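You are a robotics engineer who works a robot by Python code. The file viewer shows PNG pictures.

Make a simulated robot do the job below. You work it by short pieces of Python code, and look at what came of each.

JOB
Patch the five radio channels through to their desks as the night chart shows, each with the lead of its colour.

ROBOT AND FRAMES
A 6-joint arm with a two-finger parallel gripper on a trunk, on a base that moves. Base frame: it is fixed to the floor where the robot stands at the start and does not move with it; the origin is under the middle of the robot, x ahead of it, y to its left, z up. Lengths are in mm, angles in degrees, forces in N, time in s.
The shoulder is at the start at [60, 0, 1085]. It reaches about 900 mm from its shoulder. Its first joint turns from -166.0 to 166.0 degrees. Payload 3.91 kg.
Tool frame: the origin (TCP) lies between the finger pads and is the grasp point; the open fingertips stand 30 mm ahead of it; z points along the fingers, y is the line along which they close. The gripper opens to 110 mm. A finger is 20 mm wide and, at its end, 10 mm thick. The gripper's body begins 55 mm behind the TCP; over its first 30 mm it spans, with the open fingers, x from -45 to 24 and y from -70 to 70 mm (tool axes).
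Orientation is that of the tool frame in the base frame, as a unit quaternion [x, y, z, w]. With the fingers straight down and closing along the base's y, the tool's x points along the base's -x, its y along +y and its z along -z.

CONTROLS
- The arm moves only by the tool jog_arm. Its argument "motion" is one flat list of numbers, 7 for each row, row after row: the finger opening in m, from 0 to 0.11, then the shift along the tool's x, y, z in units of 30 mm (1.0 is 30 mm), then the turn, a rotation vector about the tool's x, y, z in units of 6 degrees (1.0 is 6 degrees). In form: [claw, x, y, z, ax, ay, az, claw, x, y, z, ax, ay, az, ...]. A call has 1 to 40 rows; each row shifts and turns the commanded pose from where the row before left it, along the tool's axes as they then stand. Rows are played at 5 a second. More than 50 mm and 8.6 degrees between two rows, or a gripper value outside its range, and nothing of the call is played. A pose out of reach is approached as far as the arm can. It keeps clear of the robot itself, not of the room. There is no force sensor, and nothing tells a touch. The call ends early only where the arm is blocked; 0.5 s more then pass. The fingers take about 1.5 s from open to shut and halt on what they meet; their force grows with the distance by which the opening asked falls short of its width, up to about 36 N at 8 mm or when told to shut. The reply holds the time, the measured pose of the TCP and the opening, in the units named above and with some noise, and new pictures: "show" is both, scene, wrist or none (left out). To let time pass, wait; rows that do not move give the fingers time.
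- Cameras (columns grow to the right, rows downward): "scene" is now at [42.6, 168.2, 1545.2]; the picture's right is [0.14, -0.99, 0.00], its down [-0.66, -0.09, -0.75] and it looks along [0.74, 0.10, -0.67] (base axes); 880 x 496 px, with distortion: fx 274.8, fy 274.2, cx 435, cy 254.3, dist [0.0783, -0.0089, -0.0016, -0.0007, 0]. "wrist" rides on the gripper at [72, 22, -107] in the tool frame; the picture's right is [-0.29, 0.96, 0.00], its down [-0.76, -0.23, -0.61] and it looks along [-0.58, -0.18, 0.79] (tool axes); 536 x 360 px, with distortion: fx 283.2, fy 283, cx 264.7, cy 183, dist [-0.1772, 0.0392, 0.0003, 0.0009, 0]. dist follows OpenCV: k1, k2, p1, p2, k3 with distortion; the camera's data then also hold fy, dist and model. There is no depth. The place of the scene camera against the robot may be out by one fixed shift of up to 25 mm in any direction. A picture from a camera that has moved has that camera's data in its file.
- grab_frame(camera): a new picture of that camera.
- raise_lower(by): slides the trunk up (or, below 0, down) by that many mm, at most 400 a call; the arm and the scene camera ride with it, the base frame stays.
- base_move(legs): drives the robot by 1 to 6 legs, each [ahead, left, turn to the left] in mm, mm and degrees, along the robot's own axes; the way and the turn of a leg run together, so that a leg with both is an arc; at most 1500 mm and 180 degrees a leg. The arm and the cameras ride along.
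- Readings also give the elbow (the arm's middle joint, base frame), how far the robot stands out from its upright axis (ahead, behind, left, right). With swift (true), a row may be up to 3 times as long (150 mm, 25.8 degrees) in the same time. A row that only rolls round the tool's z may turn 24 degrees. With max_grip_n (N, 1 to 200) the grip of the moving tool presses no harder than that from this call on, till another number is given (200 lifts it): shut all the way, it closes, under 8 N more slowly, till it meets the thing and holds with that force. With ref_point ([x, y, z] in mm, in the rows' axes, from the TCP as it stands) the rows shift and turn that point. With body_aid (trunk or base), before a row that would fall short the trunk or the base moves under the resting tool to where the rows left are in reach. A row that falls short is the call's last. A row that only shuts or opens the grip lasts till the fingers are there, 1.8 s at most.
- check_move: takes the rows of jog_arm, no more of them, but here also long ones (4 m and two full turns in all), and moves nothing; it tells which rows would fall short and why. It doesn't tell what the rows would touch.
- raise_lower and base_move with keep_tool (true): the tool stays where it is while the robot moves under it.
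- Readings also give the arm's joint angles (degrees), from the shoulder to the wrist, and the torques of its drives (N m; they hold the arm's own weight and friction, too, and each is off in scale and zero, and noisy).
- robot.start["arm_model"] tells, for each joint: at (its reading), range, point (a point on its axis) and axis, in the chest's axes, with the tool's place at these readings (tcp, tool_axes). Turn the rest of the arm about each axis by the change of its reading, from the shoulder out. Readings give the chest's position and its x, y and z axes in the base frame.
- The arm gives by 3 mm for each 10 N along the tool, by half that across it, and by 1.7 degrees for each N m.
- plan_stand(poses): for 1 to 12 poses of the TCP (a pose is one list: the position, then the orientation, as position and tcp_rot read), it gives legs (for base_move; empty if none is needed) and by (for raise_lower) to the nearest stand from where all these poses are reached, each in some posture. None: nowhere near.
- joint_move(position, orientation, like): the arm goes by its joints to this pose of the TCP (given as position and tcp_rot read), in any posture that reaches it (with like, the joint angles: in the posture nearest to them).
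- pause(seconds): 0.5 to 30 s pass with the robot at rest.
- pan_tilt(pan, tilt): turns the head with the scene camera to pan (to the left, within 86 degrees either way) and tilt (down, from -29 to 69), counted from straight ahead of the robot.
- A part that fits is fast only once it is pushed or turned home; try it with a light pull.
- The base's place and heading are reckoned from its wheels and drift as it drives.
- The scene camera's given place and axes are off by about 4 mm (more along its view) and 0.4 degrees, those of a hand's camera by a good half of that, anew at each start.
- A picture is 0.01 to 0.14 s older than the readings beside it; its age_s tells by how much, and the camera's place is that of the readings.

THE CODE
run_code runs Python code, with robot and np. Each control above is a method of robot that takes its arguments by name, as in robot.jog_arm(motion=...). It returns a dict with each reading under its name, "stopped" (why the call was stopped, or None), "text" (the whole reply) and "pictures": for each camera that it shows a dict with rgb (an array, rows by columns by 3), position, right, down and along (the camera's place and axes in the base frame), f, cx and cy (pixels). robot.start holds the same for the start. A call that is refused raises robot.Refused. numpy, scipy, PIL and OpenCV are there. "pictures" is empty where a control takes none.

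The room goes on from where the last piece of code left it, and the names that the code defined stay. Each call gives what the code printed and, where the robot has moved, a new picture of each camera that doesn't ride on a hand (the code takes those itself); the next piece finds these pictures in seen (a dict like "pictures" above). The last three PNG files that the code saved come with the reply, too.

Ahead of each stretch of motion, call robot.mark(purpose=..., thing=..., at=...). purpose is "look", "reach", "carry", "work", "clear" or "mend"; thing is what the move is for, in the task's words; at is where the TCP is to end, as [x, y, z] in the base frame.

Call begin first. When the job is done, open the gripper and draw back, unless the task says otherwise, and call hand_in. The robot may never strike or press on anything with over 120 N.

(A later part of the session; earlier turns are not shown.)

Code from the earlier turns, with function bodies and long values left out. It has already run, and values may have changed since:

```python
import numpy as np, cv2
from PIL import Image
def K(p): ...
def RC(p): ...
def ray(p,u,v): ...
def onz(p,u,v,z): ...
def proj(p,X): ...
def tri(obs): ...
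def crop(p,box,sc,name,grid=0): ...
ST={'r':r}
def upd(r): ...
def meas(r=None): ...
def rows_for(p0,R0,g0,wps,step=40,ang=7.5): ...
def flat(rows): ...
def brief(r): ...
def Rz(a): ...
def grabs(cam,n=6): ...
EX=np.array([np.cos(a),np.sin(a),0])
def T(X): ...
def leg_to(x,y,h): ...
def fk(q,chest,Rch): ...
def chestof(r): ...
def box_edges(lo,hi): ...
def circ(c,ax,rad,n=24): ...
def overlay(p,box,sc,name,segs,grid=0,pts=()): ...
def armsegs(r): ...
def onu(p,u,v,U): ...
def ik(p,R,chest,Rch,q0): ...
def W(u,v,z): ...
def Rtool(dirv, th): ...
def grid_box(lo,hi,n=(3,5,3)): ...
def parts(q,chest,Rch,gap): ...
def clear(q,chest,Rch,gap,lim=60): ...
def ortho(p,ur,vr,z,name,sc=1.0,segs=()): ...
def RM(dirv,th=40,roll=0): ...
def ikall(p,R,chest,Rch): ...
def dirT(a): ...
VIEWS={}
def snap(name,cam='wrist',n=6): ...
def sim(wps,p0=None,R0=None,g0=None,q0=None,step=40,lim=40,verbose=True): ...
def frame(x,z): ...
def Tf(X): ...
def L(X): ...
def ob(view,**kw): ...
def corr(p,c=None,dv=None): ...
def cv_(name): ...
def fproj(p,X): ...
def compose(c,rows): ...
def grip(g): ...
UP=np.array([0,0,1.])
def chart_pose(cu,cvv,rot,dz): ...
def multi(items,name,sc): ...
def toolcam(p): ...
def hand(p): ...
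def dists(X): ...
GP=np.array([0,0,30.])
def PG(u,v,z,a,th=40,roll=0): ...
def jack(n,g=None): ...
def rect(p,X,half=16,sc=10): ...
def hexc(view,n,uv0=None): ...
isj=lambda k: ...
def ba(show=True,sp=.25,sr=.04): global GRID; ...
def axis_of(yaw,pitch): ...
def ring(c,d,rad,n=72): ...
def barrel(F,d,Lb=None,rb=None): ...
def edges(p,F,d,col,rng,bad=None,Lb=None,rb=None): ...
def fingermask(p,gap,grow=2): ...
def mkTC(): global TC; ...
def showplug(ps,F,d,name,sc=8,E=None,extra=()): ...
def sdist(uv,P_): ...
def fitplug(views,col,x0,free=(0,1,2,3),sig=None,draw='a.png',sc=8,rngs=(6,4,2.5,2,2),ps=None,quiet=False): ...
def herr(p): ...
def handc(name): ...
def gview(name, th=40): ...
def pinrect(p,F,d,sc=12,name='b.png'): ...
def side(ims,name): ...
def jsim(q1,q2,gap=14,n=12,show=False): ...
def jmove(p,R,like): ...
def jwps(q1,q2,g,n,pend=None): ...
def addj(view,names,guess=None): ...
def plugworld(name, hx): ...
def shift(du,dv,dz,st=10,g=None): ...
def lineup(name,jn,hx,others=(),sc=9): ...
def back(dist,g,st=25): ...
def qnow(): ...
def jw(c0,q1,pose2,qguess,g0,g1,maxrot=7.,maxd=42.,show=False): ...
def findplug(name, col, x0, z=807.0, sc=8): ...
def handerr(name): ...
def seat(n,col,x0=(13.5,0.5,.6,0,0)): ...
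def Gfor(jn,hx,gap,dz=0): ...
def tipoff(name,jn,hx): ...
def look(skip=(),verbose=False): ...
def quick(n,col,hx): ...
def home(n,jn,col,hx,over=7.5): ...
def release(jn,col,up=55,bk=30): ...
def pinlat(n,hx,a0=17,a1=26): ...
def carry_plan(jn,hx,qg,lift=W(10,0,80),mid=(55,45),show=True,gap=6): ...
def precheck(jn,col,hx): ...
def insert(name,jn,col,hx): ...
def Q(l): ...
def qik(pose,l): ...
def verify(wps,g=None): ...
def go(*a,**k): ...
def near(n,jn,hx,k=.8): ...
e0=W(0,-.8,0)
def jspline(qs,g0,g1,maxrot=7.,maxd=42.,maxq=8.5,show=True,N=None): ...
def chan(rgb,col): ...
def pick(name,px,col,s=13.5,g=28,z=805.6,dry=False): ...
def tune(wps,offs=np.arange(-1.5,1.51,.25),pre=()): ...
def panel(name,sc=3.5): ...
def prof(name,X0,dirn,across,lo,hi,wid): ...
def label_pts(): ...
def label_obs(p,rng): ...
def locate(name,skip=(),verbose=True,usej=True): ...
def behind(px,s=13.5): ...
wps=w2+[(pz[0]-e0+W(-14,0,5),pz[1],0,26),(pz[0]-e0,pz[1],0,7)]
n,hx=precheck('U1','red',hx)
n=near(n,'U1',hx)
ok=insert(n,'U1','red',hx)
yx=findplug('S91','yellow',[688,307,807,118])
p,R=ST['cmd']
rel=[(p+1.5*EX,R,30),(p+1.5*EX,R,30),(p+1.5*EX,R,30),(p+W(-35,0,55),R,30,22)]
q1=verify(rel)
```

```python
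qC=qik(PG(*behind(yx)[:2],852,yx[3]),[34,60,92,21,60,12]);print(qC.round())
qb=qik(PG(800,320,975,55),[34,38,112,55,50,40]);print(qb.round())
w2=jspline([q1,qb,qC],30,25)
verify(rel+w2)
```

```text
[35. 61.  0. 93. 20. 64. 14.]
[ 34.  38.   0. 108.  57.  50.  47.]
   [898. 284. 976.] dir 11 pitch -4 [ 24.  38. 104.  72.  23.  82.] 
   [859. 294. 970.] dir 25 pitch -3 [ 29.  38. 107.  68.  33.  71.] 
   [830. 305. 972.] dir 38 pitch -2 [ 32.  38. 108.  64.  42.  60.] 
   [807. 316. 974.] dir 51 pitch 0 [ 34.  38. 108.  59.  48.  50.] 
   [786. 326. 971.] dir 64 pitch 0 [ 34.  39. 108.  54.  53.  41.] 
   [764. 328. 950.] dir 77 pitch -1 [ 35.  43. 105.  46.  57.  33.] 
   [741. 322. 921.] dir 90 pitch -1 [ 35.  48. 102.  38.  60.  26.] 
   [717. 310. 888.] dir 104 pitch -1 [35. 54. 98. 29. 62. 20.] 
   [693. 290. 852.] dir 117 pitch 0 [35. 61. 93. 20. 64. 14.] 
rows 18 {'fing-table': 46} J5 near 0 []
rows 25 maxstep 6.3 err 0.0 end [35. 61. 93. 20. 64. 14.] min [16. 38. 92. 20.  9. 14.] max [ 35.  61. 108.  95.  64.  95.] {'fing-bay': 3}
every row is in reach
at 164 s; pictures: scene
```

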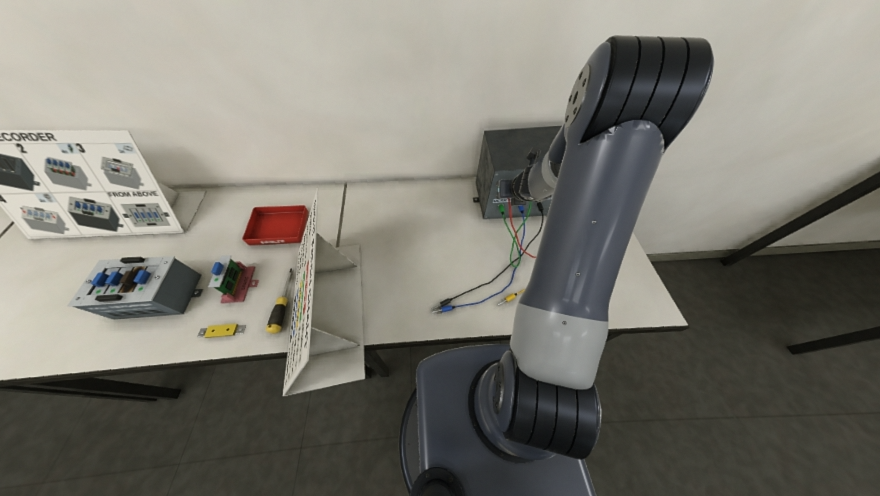

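```python
r=release('U1','red',55,35)
robot.mark(purpose='reach',thing='loose plug of the yellow lead',at=L(PG(*behind(yx)[:2],805.6,yx[3])[0]))
r=go(w2)
snap('Wy2');px=findplug('Wy2','yellow',yx);print(px)
crop(VIEWS['Wy2'],(0,0,536,360),2,'b.png',20)
ortho(cv_('Wy2'),(630,760),(230,370),805,'c.png',6)
```

```text
t 165.9 T [ 932.4  274.9 1021.4] err [ 1.2 -0.9 -0.3] rot [ 0.38 -0.07 -0.18] gap 29.4 stopped None 
 J [17.8, 38.6, 0.0, 99.0, 71.5, 11.1, 96.4] Tq [-0.33, -15.1, -0.64, -5.87, 0.09, -0.13, 0.03] chest [435.0, 298.4, 1144.2]
t 170.1 T [699.9 271.4 875.4] err [-1.9 -1.6  0.4] rot [0.16 0.4  0.15] gap 25.1 stopped None 
 J [35.2, 61.0, 0.0, 92.6, 20.0, 64.5, 13.9] Tq [-0.58, -17.76, -0.68, -1.92, 0.2, 0.71, 0.01] chest [434.8, 298.0, 1144.2]
yellow [681.41, 308.53, 807.0, 115.75, 0.0, 30.0, 7.0] n [62] rms 0.19
[681.41042469 308.53194611 807.         115.75127792   0.
  30.           7.        ]
at 170 s; pictures: scene, a.png, b.png, c.png
```

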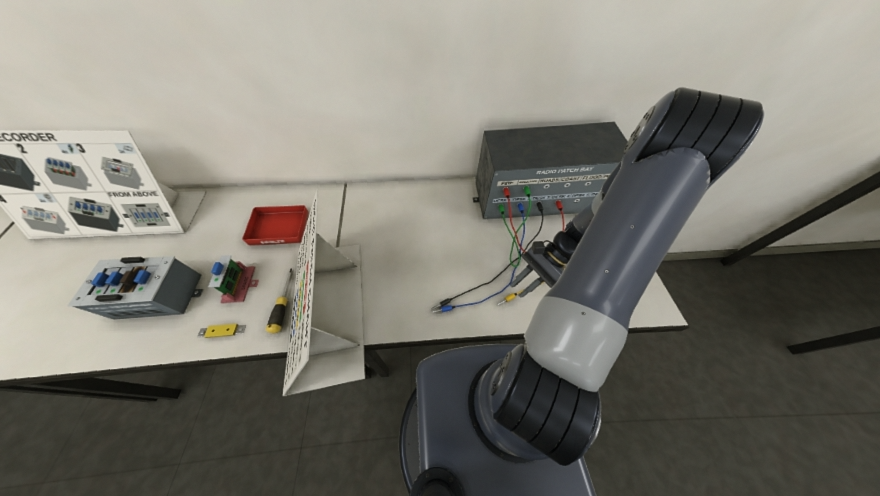

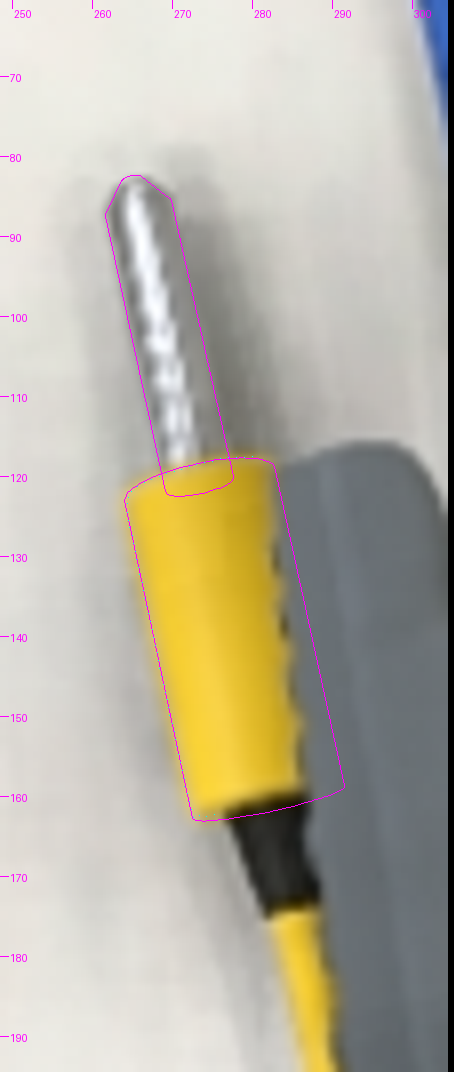

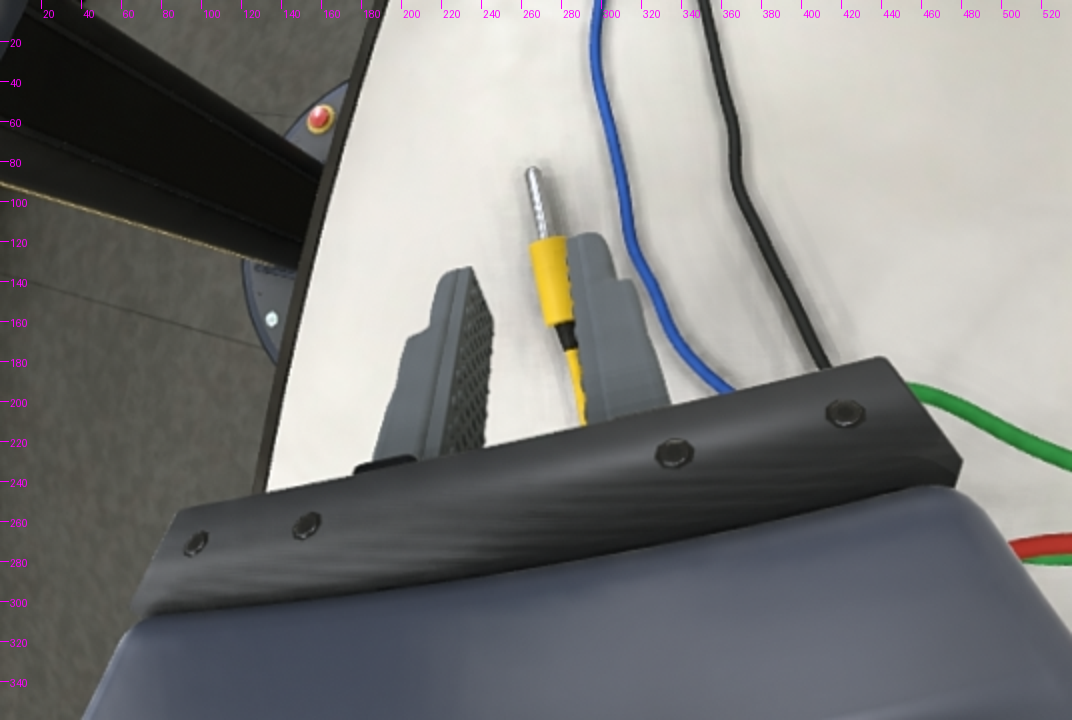

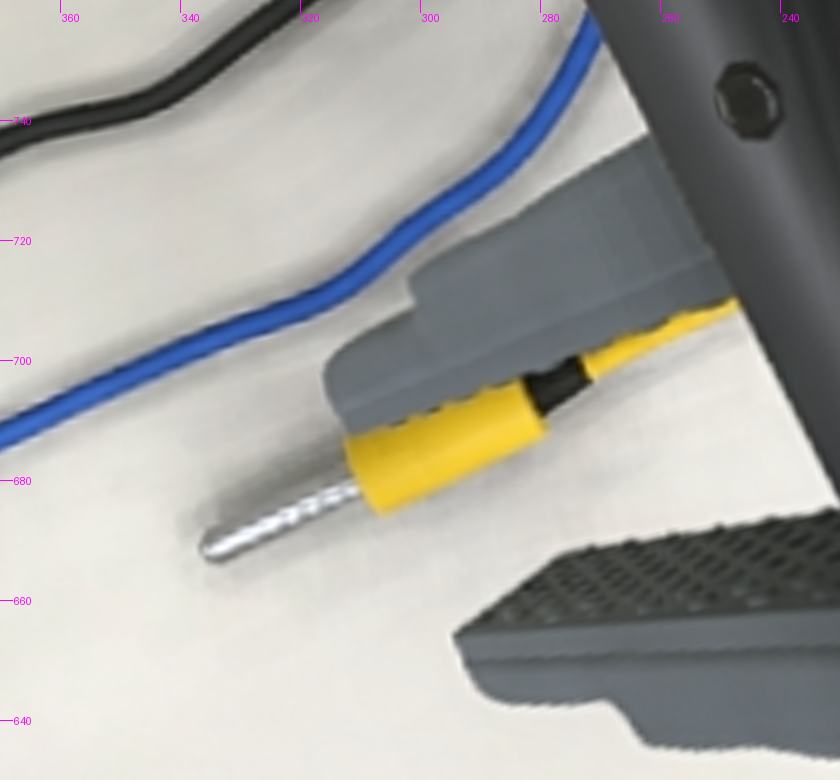

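```python
hx=pick('Wy2',px,'yellow',g=25);print(hx)
qa=qik(PG(700,275,875,106),[35,58,95,25,60,15]);print(qa.round())
qb=qik(PG(770,222,965,62),[40,42,100,50,50,40]);print(qb.round())
qe=qik(Gfor('U3',hx,45,25),[31,45,95,75,21,80]);print(qe.round())
w2=jspline([qnow(),qa,qb,qe],0,0,N=(955,-44,870))
pz=Gfor('U3',hx,7);wps=w2+[(pz[0]-e0+W(-14,0,5),pz[1],0,26),(pz[0]-e0,pz[1],0,7)]
verify(wps,14)
```

```text
t 172.2 T [696.2 280.5 829. ] err [-2.2 -0.9  1.2] rot [ 0.    0.13 -0.17] gap 13.5 stopped None 
 J [34.9, 67.5, 0.0, 91.6, 22.1, 59.0, 11.9] Tq [-0.14, -17.7, -0.65, -1.47, 0.15, 0.81, -0.01] chest [434.8, 298.0, 1144.2]
G [686.7 297.1 807.5] wanted [687.3 296.4 807. ]
yellow [13.24, 0.69, 0.6, 0.0, 0.0, 30.0, 7.0] n [37] rms 0.25
[13.24169786  0.69265399  0.6         0.          0.         30.
  7.        ]
[39. 58.  0. 94. 24. 65. 18.]
[47. 44.  0. 97. 44. 62. 42.]
[36. 45.  0. 95. 76. 23. 77.]
   [700. 274. 876.] dir 106 pitch 0 [39. 57. 94. 24. 65. 18.] 408
   [720. 253. 910.] dir 93 pitch -2 [43. 51. 95. 29. 64. 25.] 380
   [741. 236. 939.] dir 79 pitch -3 [46. 47. 96. 35. 64. 32.] 359
   [762. 224. 961.] dir 66 pitch -1 [47. 45. 97. 41. 63. 40.] 342
   [789. 217. 969.] dir 53 pitch 1 [47. 44. 97. 48. 60. 48.] 325
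   [819. 202. 970.] dir 40 pitch 2 [46. 44. 97. 55. 54. 56.] 299
   [850. 183. 968.] dir 27 pitch 1 [44. 44. 96. 62. 45. 63.] 268
   [881. 162. 967.] dir 13 pitch 0 [41. 44. 96. 69. 35. 70.] 240
   [910. 147. 969.] dir 0 pitch 0 [36. 45. 95. 76. 23. 77.] 219
rows 18 {'fing-table': 37} J5 near 0 []
rows 23 maxstep 6.3 err 0.0 end [33. 51. 88. 75. 21. 80.] min [33. 44. 88. 22. 21. 12.] max [47. 68. 97. 77. 65. 80.] {'fing-table': 37}
every row is in reach
at 172 s; pictures: scene, a.png
```

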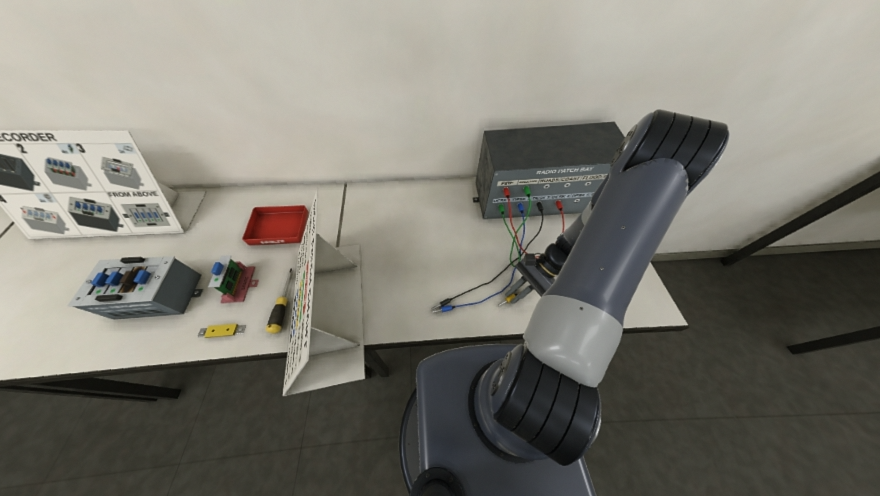

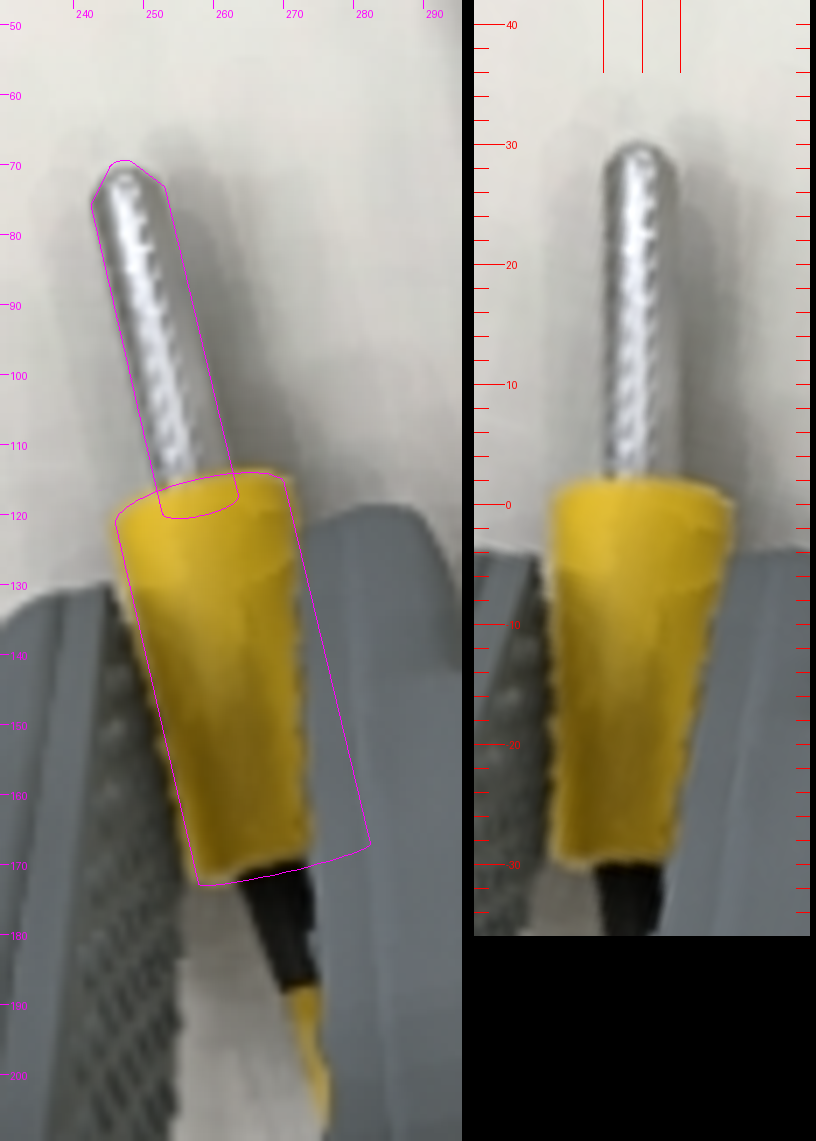

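```python
robot.mark(purpose='carry',thing='yellow plug to the ROADS jack',at=L(wps[-1][0]))
r=go(wps)
n,hx=precheck('U3','yellow',hx)
```

```text
t 177.1 T [930.2 146.9 965.8] err [ 1.2 -0.6 -1.2] rot [ 0.05 -0.17 -0.07] gap 13.5 stopped None 
 J [33.4, 50.8, 0.0, 88.2, 74.8, 21.2, 80.0] Tq [-0.13, -18.41, -0.67, -5.26, 0.38, 0.04, -0.05] chest [435.1, 297.9, 1144.2]
W64 ['L5', 'U3', 'U4'] edges 164 med 0.1 dv [-0.02 -0.1   0.49] sd [0.22 0.21 0.16]
seat [13.12  0.71  0.6   1.08] pinlat 1.1 tip-jack [-6.7 -0.1 -0.4]
at 177 s; pictures: scene, a.png, b.png
```

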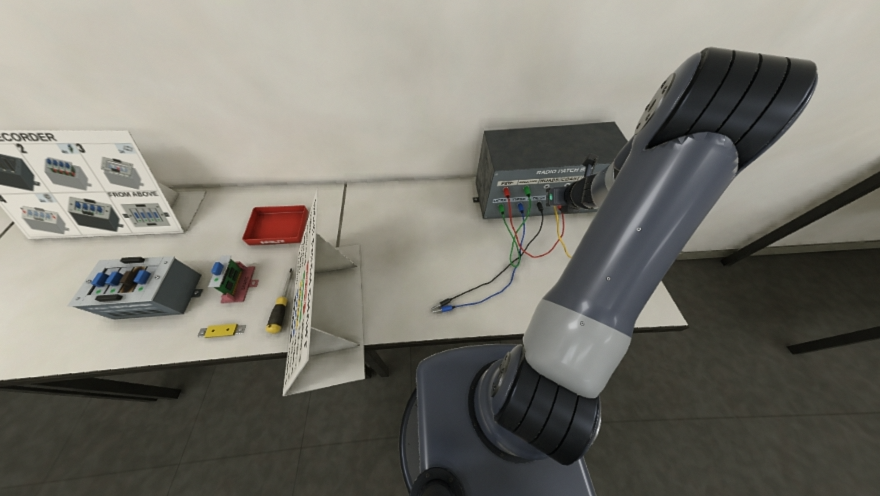

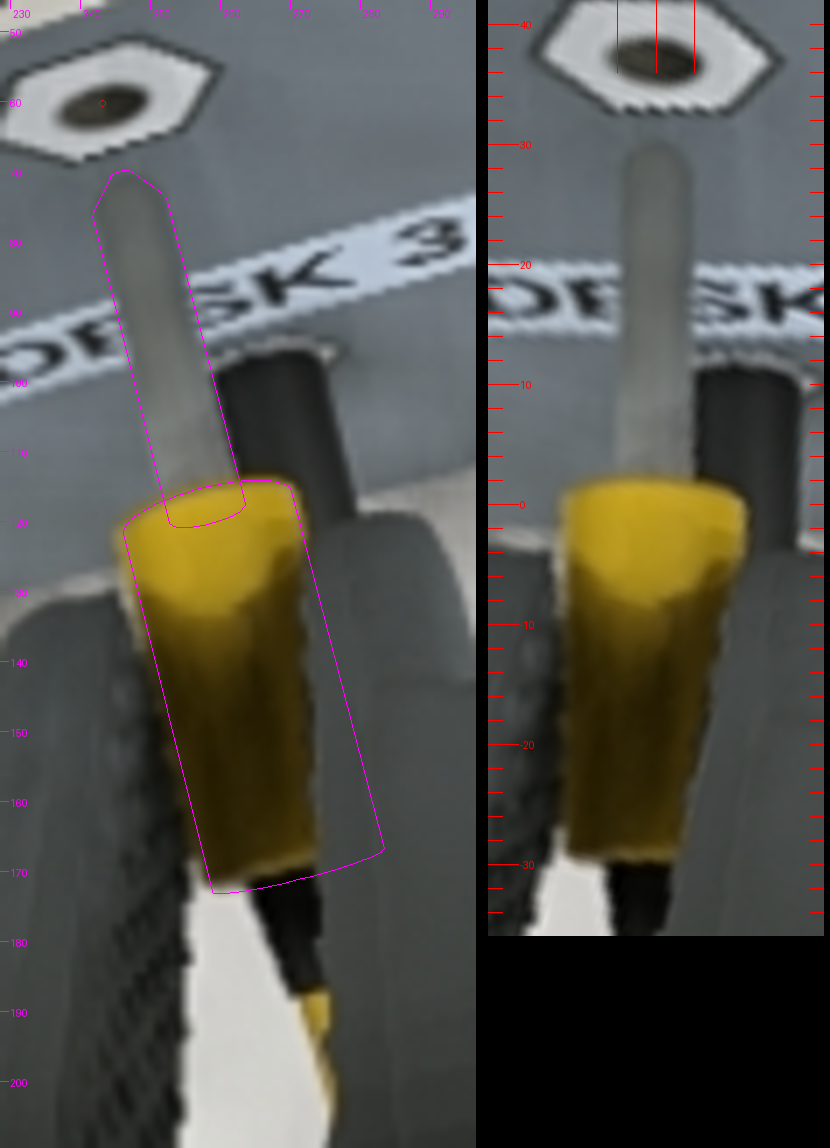

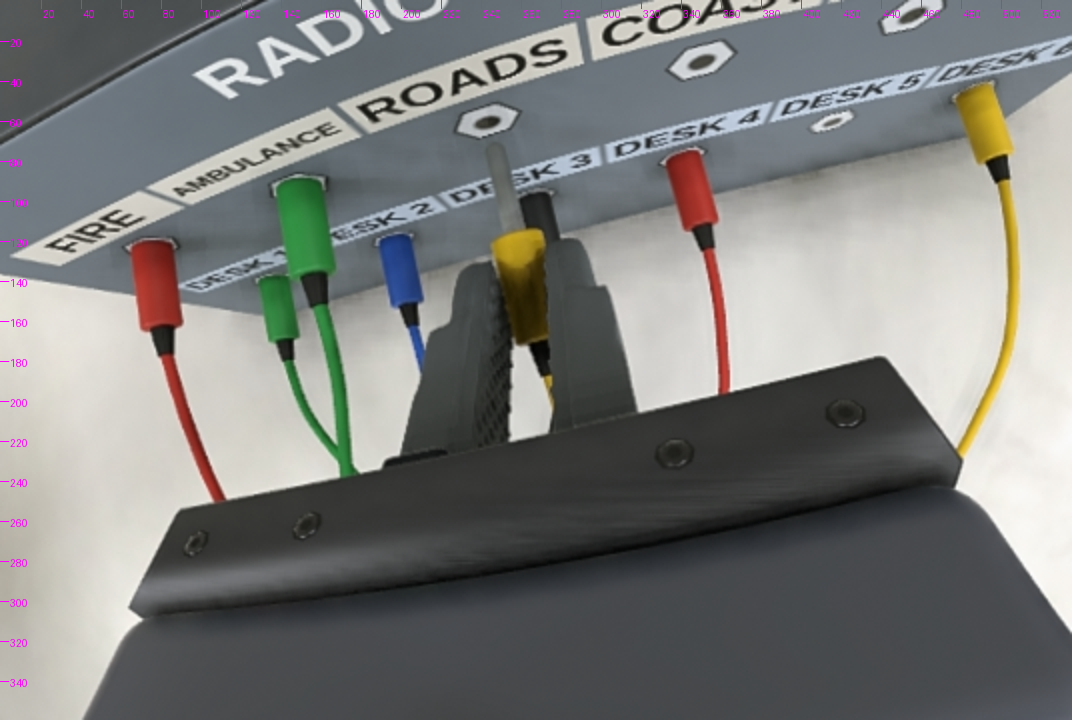

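```python
n=near(n,'U3',hx)
ok=insert(n,'U3','yellow',hx);print(ok)
snap('S92','scene',8)
ortho(cv_('S92'),(580,1000),(20,580),807,'b.png',2.2)
```

```text
t 178.7 T [942.2 148.9 967.9] err [0.5 0.1 0.9] rot [ 0.07 -0.09  0.04] gap 13.5 stopped None 
 J [32.3, 51.5, 0.0, 86.4, 72.6, 20.0, 84.2] Tq [0.54, -17.65, -0.65, -5.72, 0.26, 0.04, -0.01] chest [434.9, 298.0, 1144.2]
entered [5.  0.1 0.1] seat [13.14  0.78]
t 180.8 T [967.1 148.5 967. ] err [-7.3 -0.3 -0. ] rot [ 0.14 -0.47  0.05] gap 13.5 stopped None 
 J [30.6, 53.9, 0.0, 80.9, 63.2, 20.3, 95.3] Tq [-2.64, -19.94, -0.68, -11.59, 1.07, -0.58, 0.01] chest [434.4, 298.4, 1144.2]
pressed [30.1  0.2  0. ] seat [12.97  0.82] lag 7.3
t 181.6 T [966.9 148.5 966.6] err [ 1.8 -0.3 -0.4] rot [0.2  0.14 0.1 ] gap 13.5 stopped None 
 J [30.8, 53.6, 0.0, 81.7, 66.2, 20.0, 92.2] Tq [0.9, -18.16, -0.65, -4.7, 0.14, -0.19, 0.0] chest [434.9, 298.4, 1143.8]
pulled [30.1  0.2  0.1] seat [12.96  0.82] lag -1.8
True
at 182 s; pictures: scene, a.png, b.png
```

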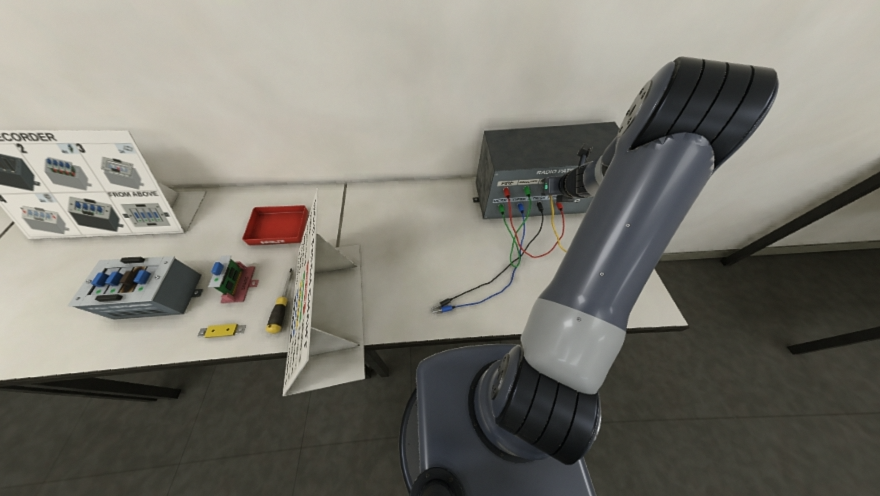

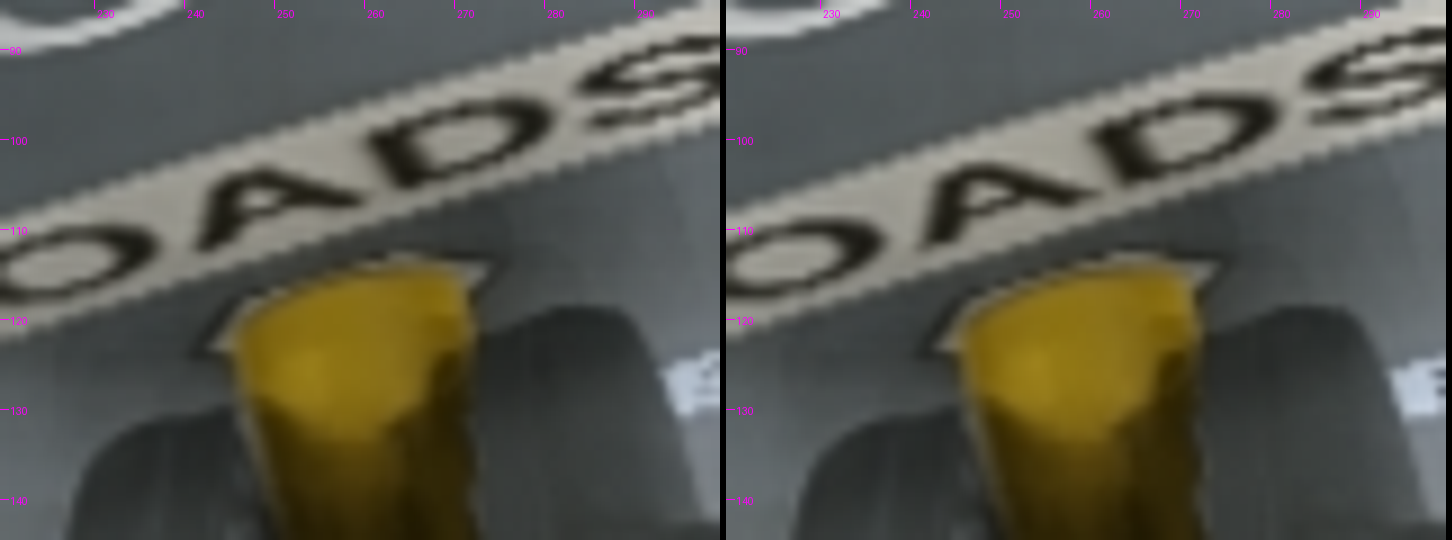

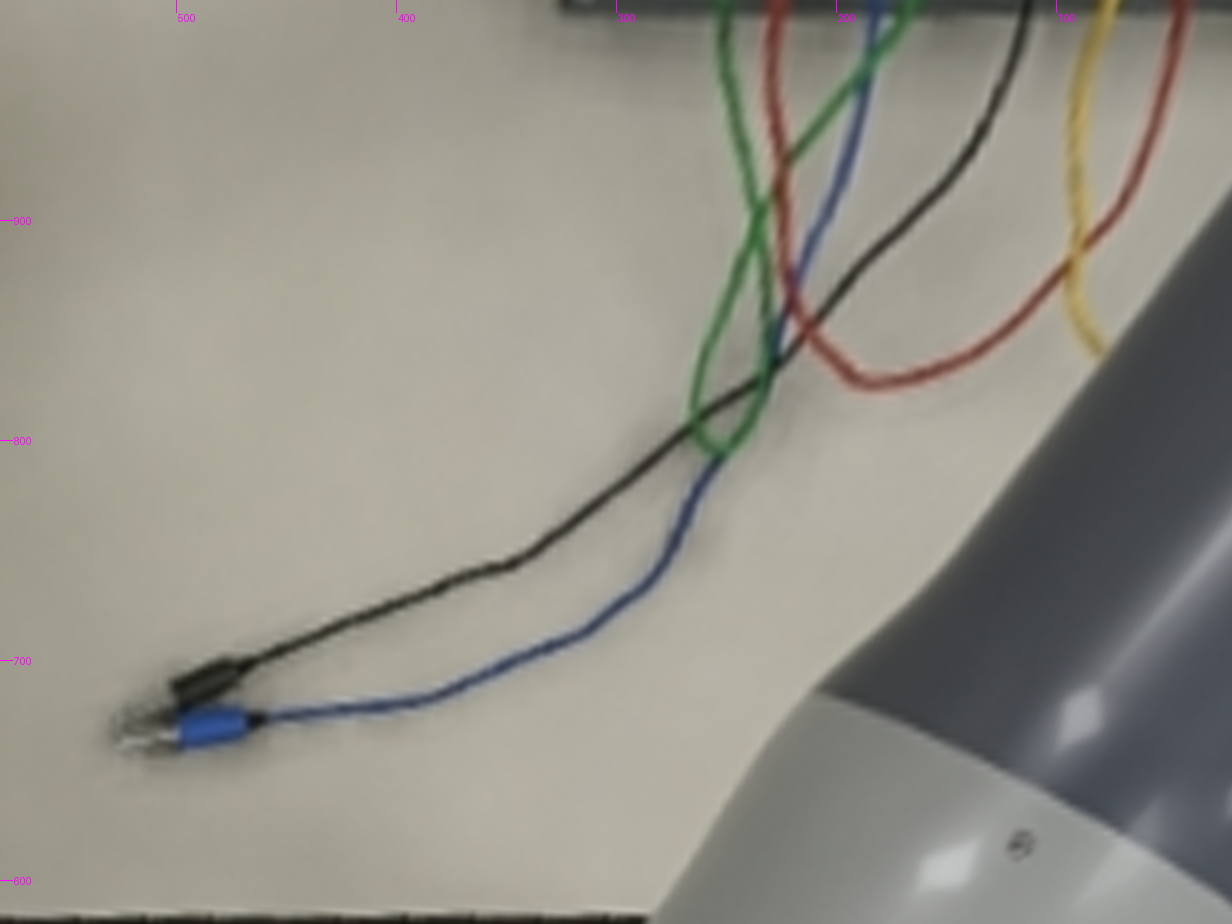

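```python
kx=np.array([683,501,807,116,0,30,7.]);bx=np.array([667,499,807,98,0,30,7.])
p,R=ST['cmd']
rel=[(p+1.5*EX,R,30),(p+1.5*EX,R,30),(p+1.5*EX,R,30),(p+W(-35,0,55),R,30,22)]
q1=verify(rel);print(q1.round())
qC=qik(PG(*behind(kx,30)[:2],850,kx[3]),[8,58,106,45,48,12]);print(qC.round())
qb=qik(PG(810,310,990,52),[30,38,108,60,45,50]);print(qb.round())
w2=jspline([q1,qb,qC],30,22)
verify(rel+w2)
```

```text
rows 7 maxstep 2.5 err 0.0 end [33. 44. 88. 60. 23. 98.] min [31. 44. 82. 60. 20. 92.] max [33. 54. 88. 67. 23. 98.] {'fing-bay': 4}
every row is in reach
[33. 44.  0. 88. 60. 23. 98.]
[ 10.  58.   0. 106.  43.  51.  17.]
[ 34.  36.   0. 107.  57.  50.  52.]
   [ 913.  195. 1002.] dir 12 pitch -2 [34. 40. 94. 59. 31. 87.] 
   [874. 243. 998.] dir 25 pitch -2 [ 34.  38. 100.  59.  39.  76.] 
   [835. 286. 993.] dir 39 pitch -1 [ 34.  36. 104.  58.  46.  65.] 
   [810. 310. 990.] dir 51 pitch 0 [ 34.  36. 107.  57.  50.  53.] 
   [803. 327. 976.] dir 63 pitch -1 [ 32.  38. 107.  55.  50.  42.] 
   [789. 363. 947.] dir 76 pitch -3 [ 28.  42. 107.  52.  50.  34.] 
   [767. 403. 915.] dir 90 pitch -3 [ 22.  47. 107.  49.  51.  27.] 
   [736. 441. 882.] dir 103 pitch -2 [ 16.  52. 106.  46.  51.  22.] 
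   [696. 474. 850.] dir 116 pitch 0 [ 10.  58. 106.  43.  51.  17.] 
rows 18 {'fing-table': 44} J5 near 0 []
rows 25 maxstep 6.3 err 0.0 end [ 10.  58. 106.  43.  51.  17.] min [10. 36. 82. 43. 20. 17.] max [ 34.  58. 107.  67.  51.  98.] {'fing-bay': 4}
every row is in reach
at 182 s; pictures: scene
```

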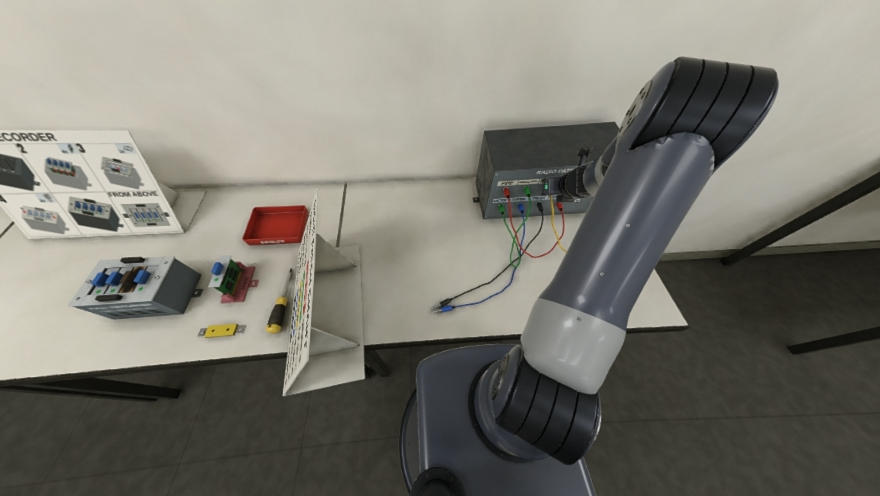

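```python
qC=qik(PG(*behind(kx,38)[:2],850,kx[3]),[8,58,106,45,48,12])
w2=jspline([q1,qb,qC],30,20,show=False)
r=release('U3','yellow',55,35)
robot.mark(purpose='reach',thing='loose plug of the black lead',at=L(PG(*behind(kx)[:2],805.6,kx[3])[0]))
r=go(w2)
snap('Wk2')
bx=findplug('Wk2','blue',bx);Image.open('a.png').save('b.png')
px=findplug('Wk2','black',kx)
side([Image.open('a.png').copy(),Image.open('b.png').copy()],'a.png')
crop(VIEWS['Wk2'],(0,0,536,360),2,'b.png',20)
ortho(cv_('Wk2'),(630,750),(410,550),807,'c.png',7)
```

```text
rows 18 {'fing-table': 44} J5 near 0 []
t 183.4 T [ 929.2  148.6 1022.4] err [-1.  -0.2  0.4] rot [-0.03  0.07  0.02] gap 30.0 stopped None 
 J [33.0, 43.8, 0.0, 88.5, 59.6, 22.8, 97.7] Tq [-0.17, -16.83, -0.58, -6.49, 0.19, -0.05, 0.02] chest [434.9, 298.1, 1143.8]
t 187.5 T [708.8 448.9 873.6] err [ 0.6 -0.6  0.6] rot [-0.13  0.15 -0.06] gap 19.7 stopped None 
 J [11.2, 58.2, 0.0, 104.9, 41.5, 51.6, 17.3] Tq [0.39, -16.16, -0.65, -1.09, 0.25, 0.8, 0.02] chest [435.1, 298.6, 1143.9]
blue [666.35, 501.5, 807.0, 100.15, 0.0, 30.0, 7.0] n [99] rms 0.21
black [682.83, 504.11, 807.0, 114.65, 0.0, 30.0, 7.0] n [82] rms 0.35
at 188 s; pictures: scene, a.png, b.png, c.png
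```

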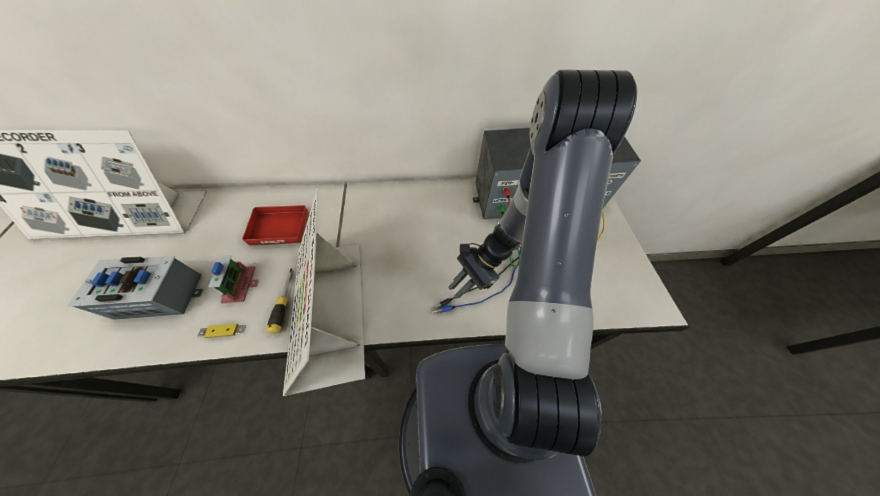

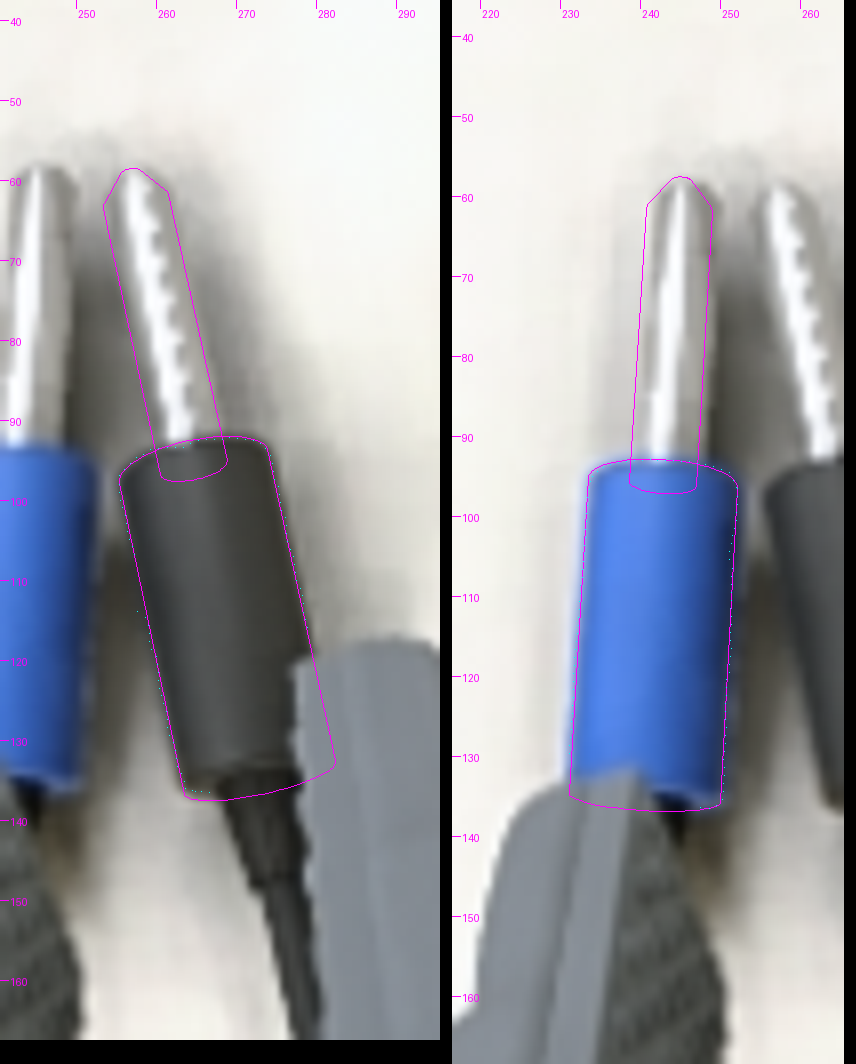

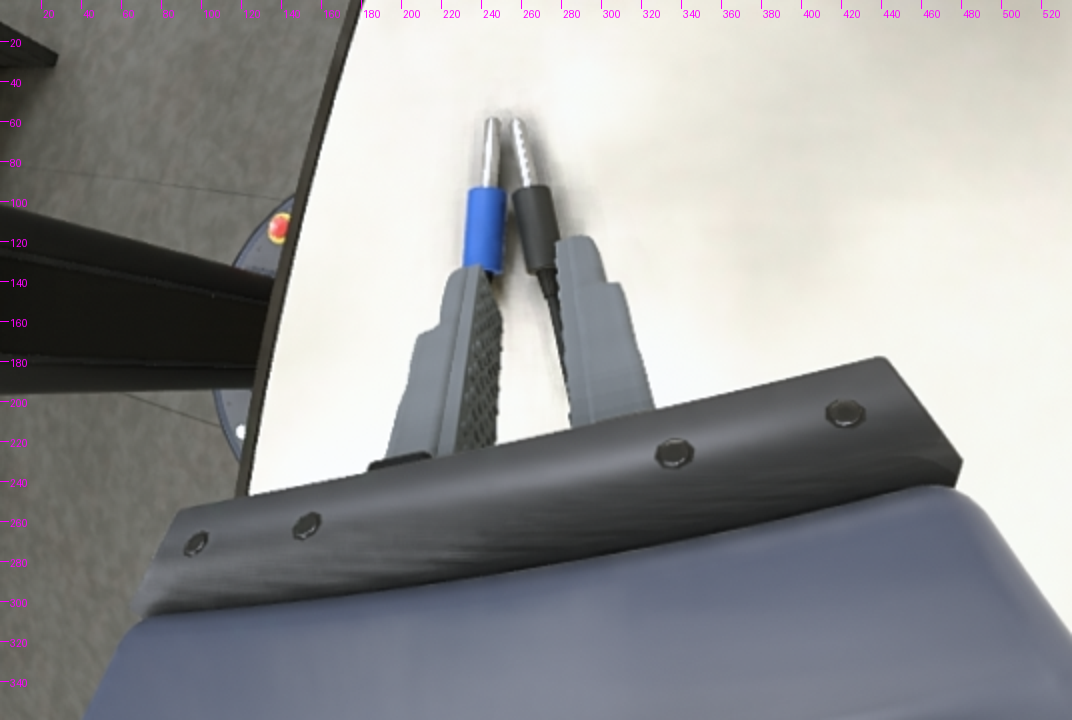

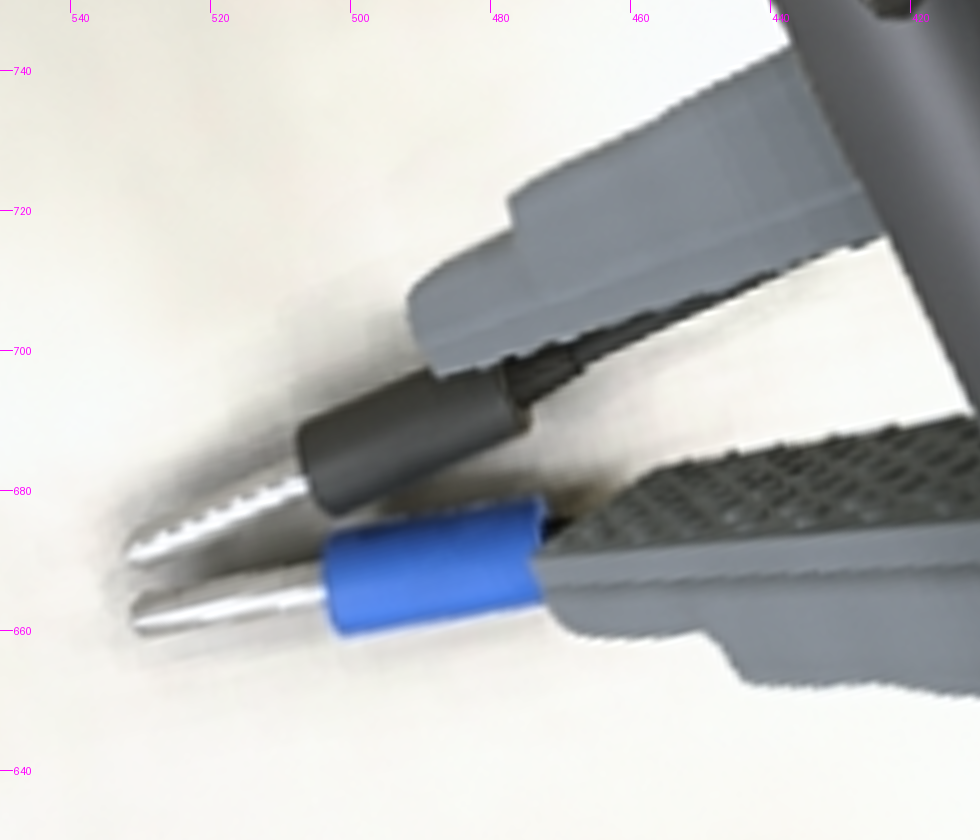

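```python
e=handerr('Wk2');e[2]*=.75;d=axis_of(px[3],0);lft=np.cross(UP,d);print(e)
G=Tf(W(*px[:3])-41*d-.5*lft);p,R=PG(G[0],G[1],806.2,px[3]);p=p-e
wl=[(p+16*UP,R,19,16),(p+4*UP,R,19,12),(p,R,19,4)]
verify(wl)
r=go(wl)
snap('Wk3');h=hand(VIEWS['Wk3']);Gm=h[0]+h[1].apply(GP)
bx=fitplug(['Wk3'],'blue',bx[:5],free=(0,1,3),rngs=(4,3,2,2),sc=7);Image.open('a.png').save('b.png')
px=fitplug(['Wk3'],'black',px[:5],free=(0,1,3),rngs=(4,3,2,2),sc=7)
side([Image.open('a.png').copy(),Image.open('b.png').copy()],'a.png')
d=axis_of(px[3],0);lft=np.cross(UP,d);o=Gm-W(*px[:3]);print('G rel',o@d,o@lft,o[2])
crop(VIEWS['Wk3'],(170,10,340,190),6,'b.png',10)
```

```text
[ 0.38100433 -1.06219626  1.04591285]
rows 4 maxstep 2.4 err 0.0 end [ 11.  66. 102.  46.  48.  13.] min [ 11.  58. 102.  42.  48.  13.] max [ 11.  66. 105.  46.  51.  17.] {'fing-table': -1}
every row is in reach
t 188.6 T [707.8 450.2 829.2] err [-0.  -0.3  1.1] rot [ 0.15  0.22 -0.19] gap 19.7 stopped None 
 J [11.3, 65.8, 0.0, 102.2, 45.1, 48.0, 13.2] Tq [0.43, -15.61, -0.62, -0.92, 0.04, 0.06, -0.05] chest [435.1, 298.6, 1144.0]
blue [666.91, 501.63, 807.0, 99.69, 0.0, 30.0, 7.0] n [134] rms 0.46
black [683.03, 504.19, 807.0, 114.28, 0.0, 30.0, 7.0] n [126] rms 0.37
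G rel -40.710226845679365 -0.09080513665939571 -0.31976511123025375
at 189 s; pictures: scene, a.png, b.png
```

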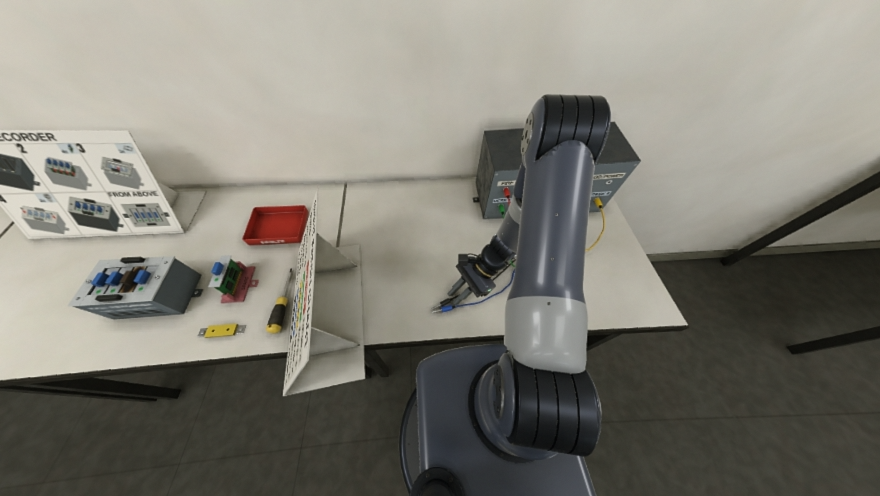

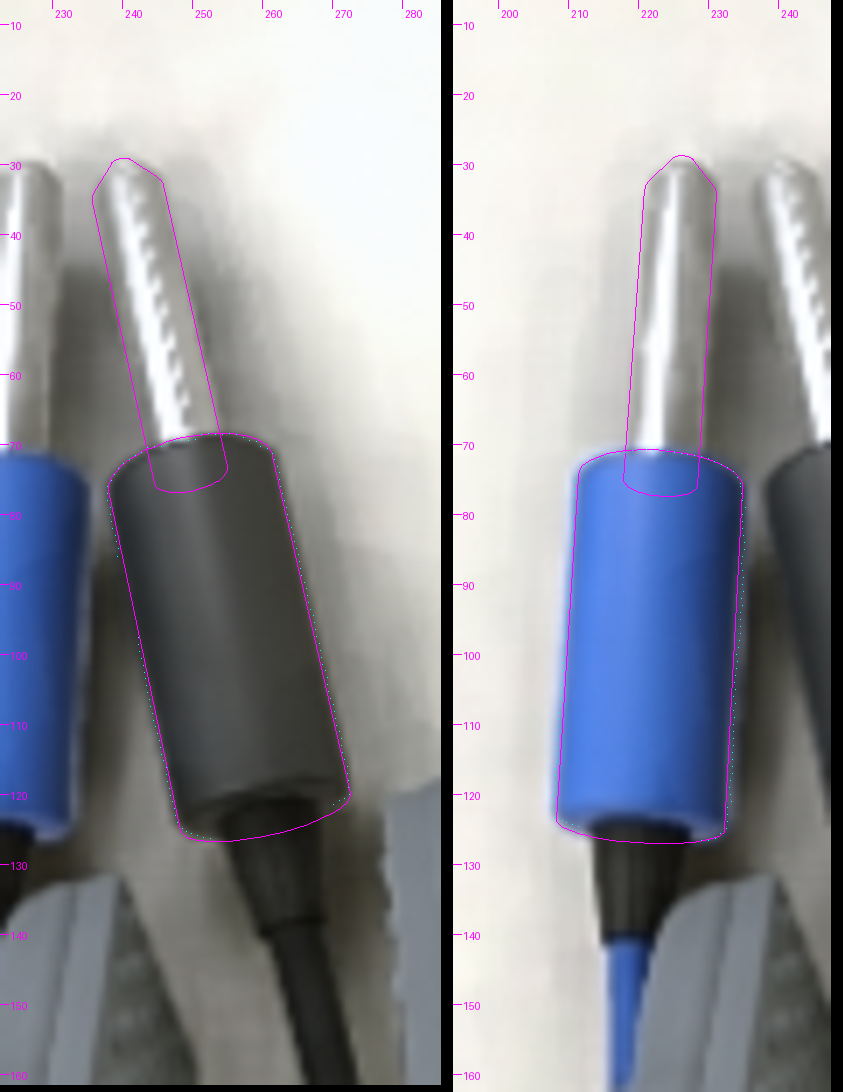

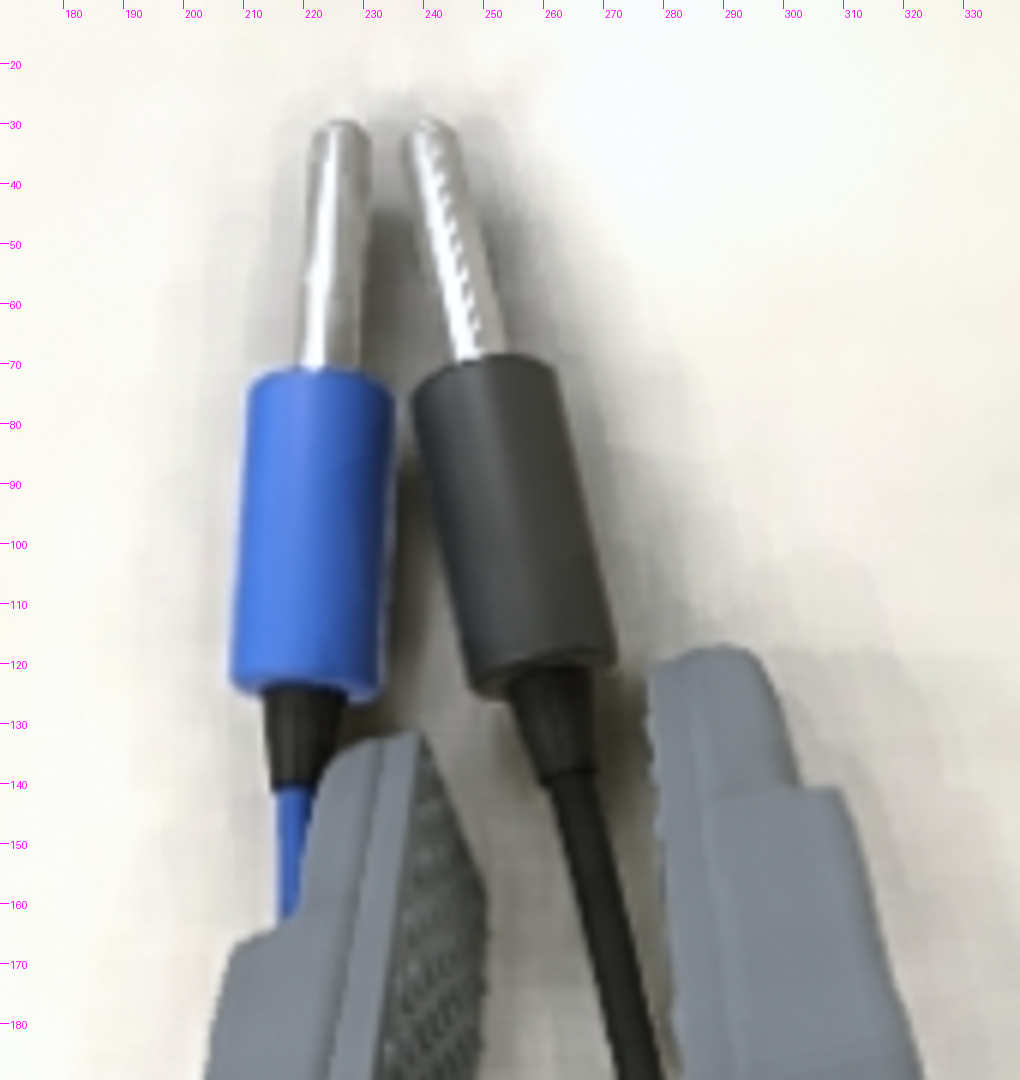

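```python
p,R=ST['cmd']
wl=[(p+5*d-1.5*lft+.4*UP,R,19,3),(p+14*d-1.5*lft+.4*UP,R,19,3),(p+27.3*d-.3*lft+.4*UP,R,19,3.5)]
verify(wl)
r=go(wl)
snap('Wk4');h=hand(VIEWS['Wk4']);Gm=h[0]+h[1].apply(GP)
px=fitplug(['Wk4'],'black',px[:5],free=(0,1,3),rngs=(4,3,2,2),sc=7)
d=axis_of(px[3],0);lft=np.cross(UP,d);o=Gm-W(*px[:3]);print('G rel',o@d,o@lft,o[2])
crop(VIEWS['Wk4'],(170,30,340,210),6,'b.png',10)
```

```text
rows 10 maxstep 0.6 err 0.0 end [  7.  66. 105.  50.  45.  11.] min [  7.  66. 102.  46.  45.  11.] max [ 11.  66. 105.  50.  48.  13.] {'fing-table': -1}
every row is in reach
t 191.0 T [696.4 474.2 829. ] err [-0.5 -1.4  0.5] rot [ 0.15  0.22 -0.19] gap 19.7 stopped None 
 J [7.7, 65.4, 0.0, 105.0, 49.9, 45.7, 11.4] Tq [-0.66, -15.75, -0.62, 0.28, 0.12, 0.8, -0.03] chest [435.2, 298.6, 1143.9]
black [682.68, 503.25, 807.0, 113.72, 0.0, 30.0, 7.0] n [103] rms 0.34
G rel -14.271547761426882 0.48182649429364843 -0.28469492185070067
at 191 s; pictures: scene, a.png, b.png
```

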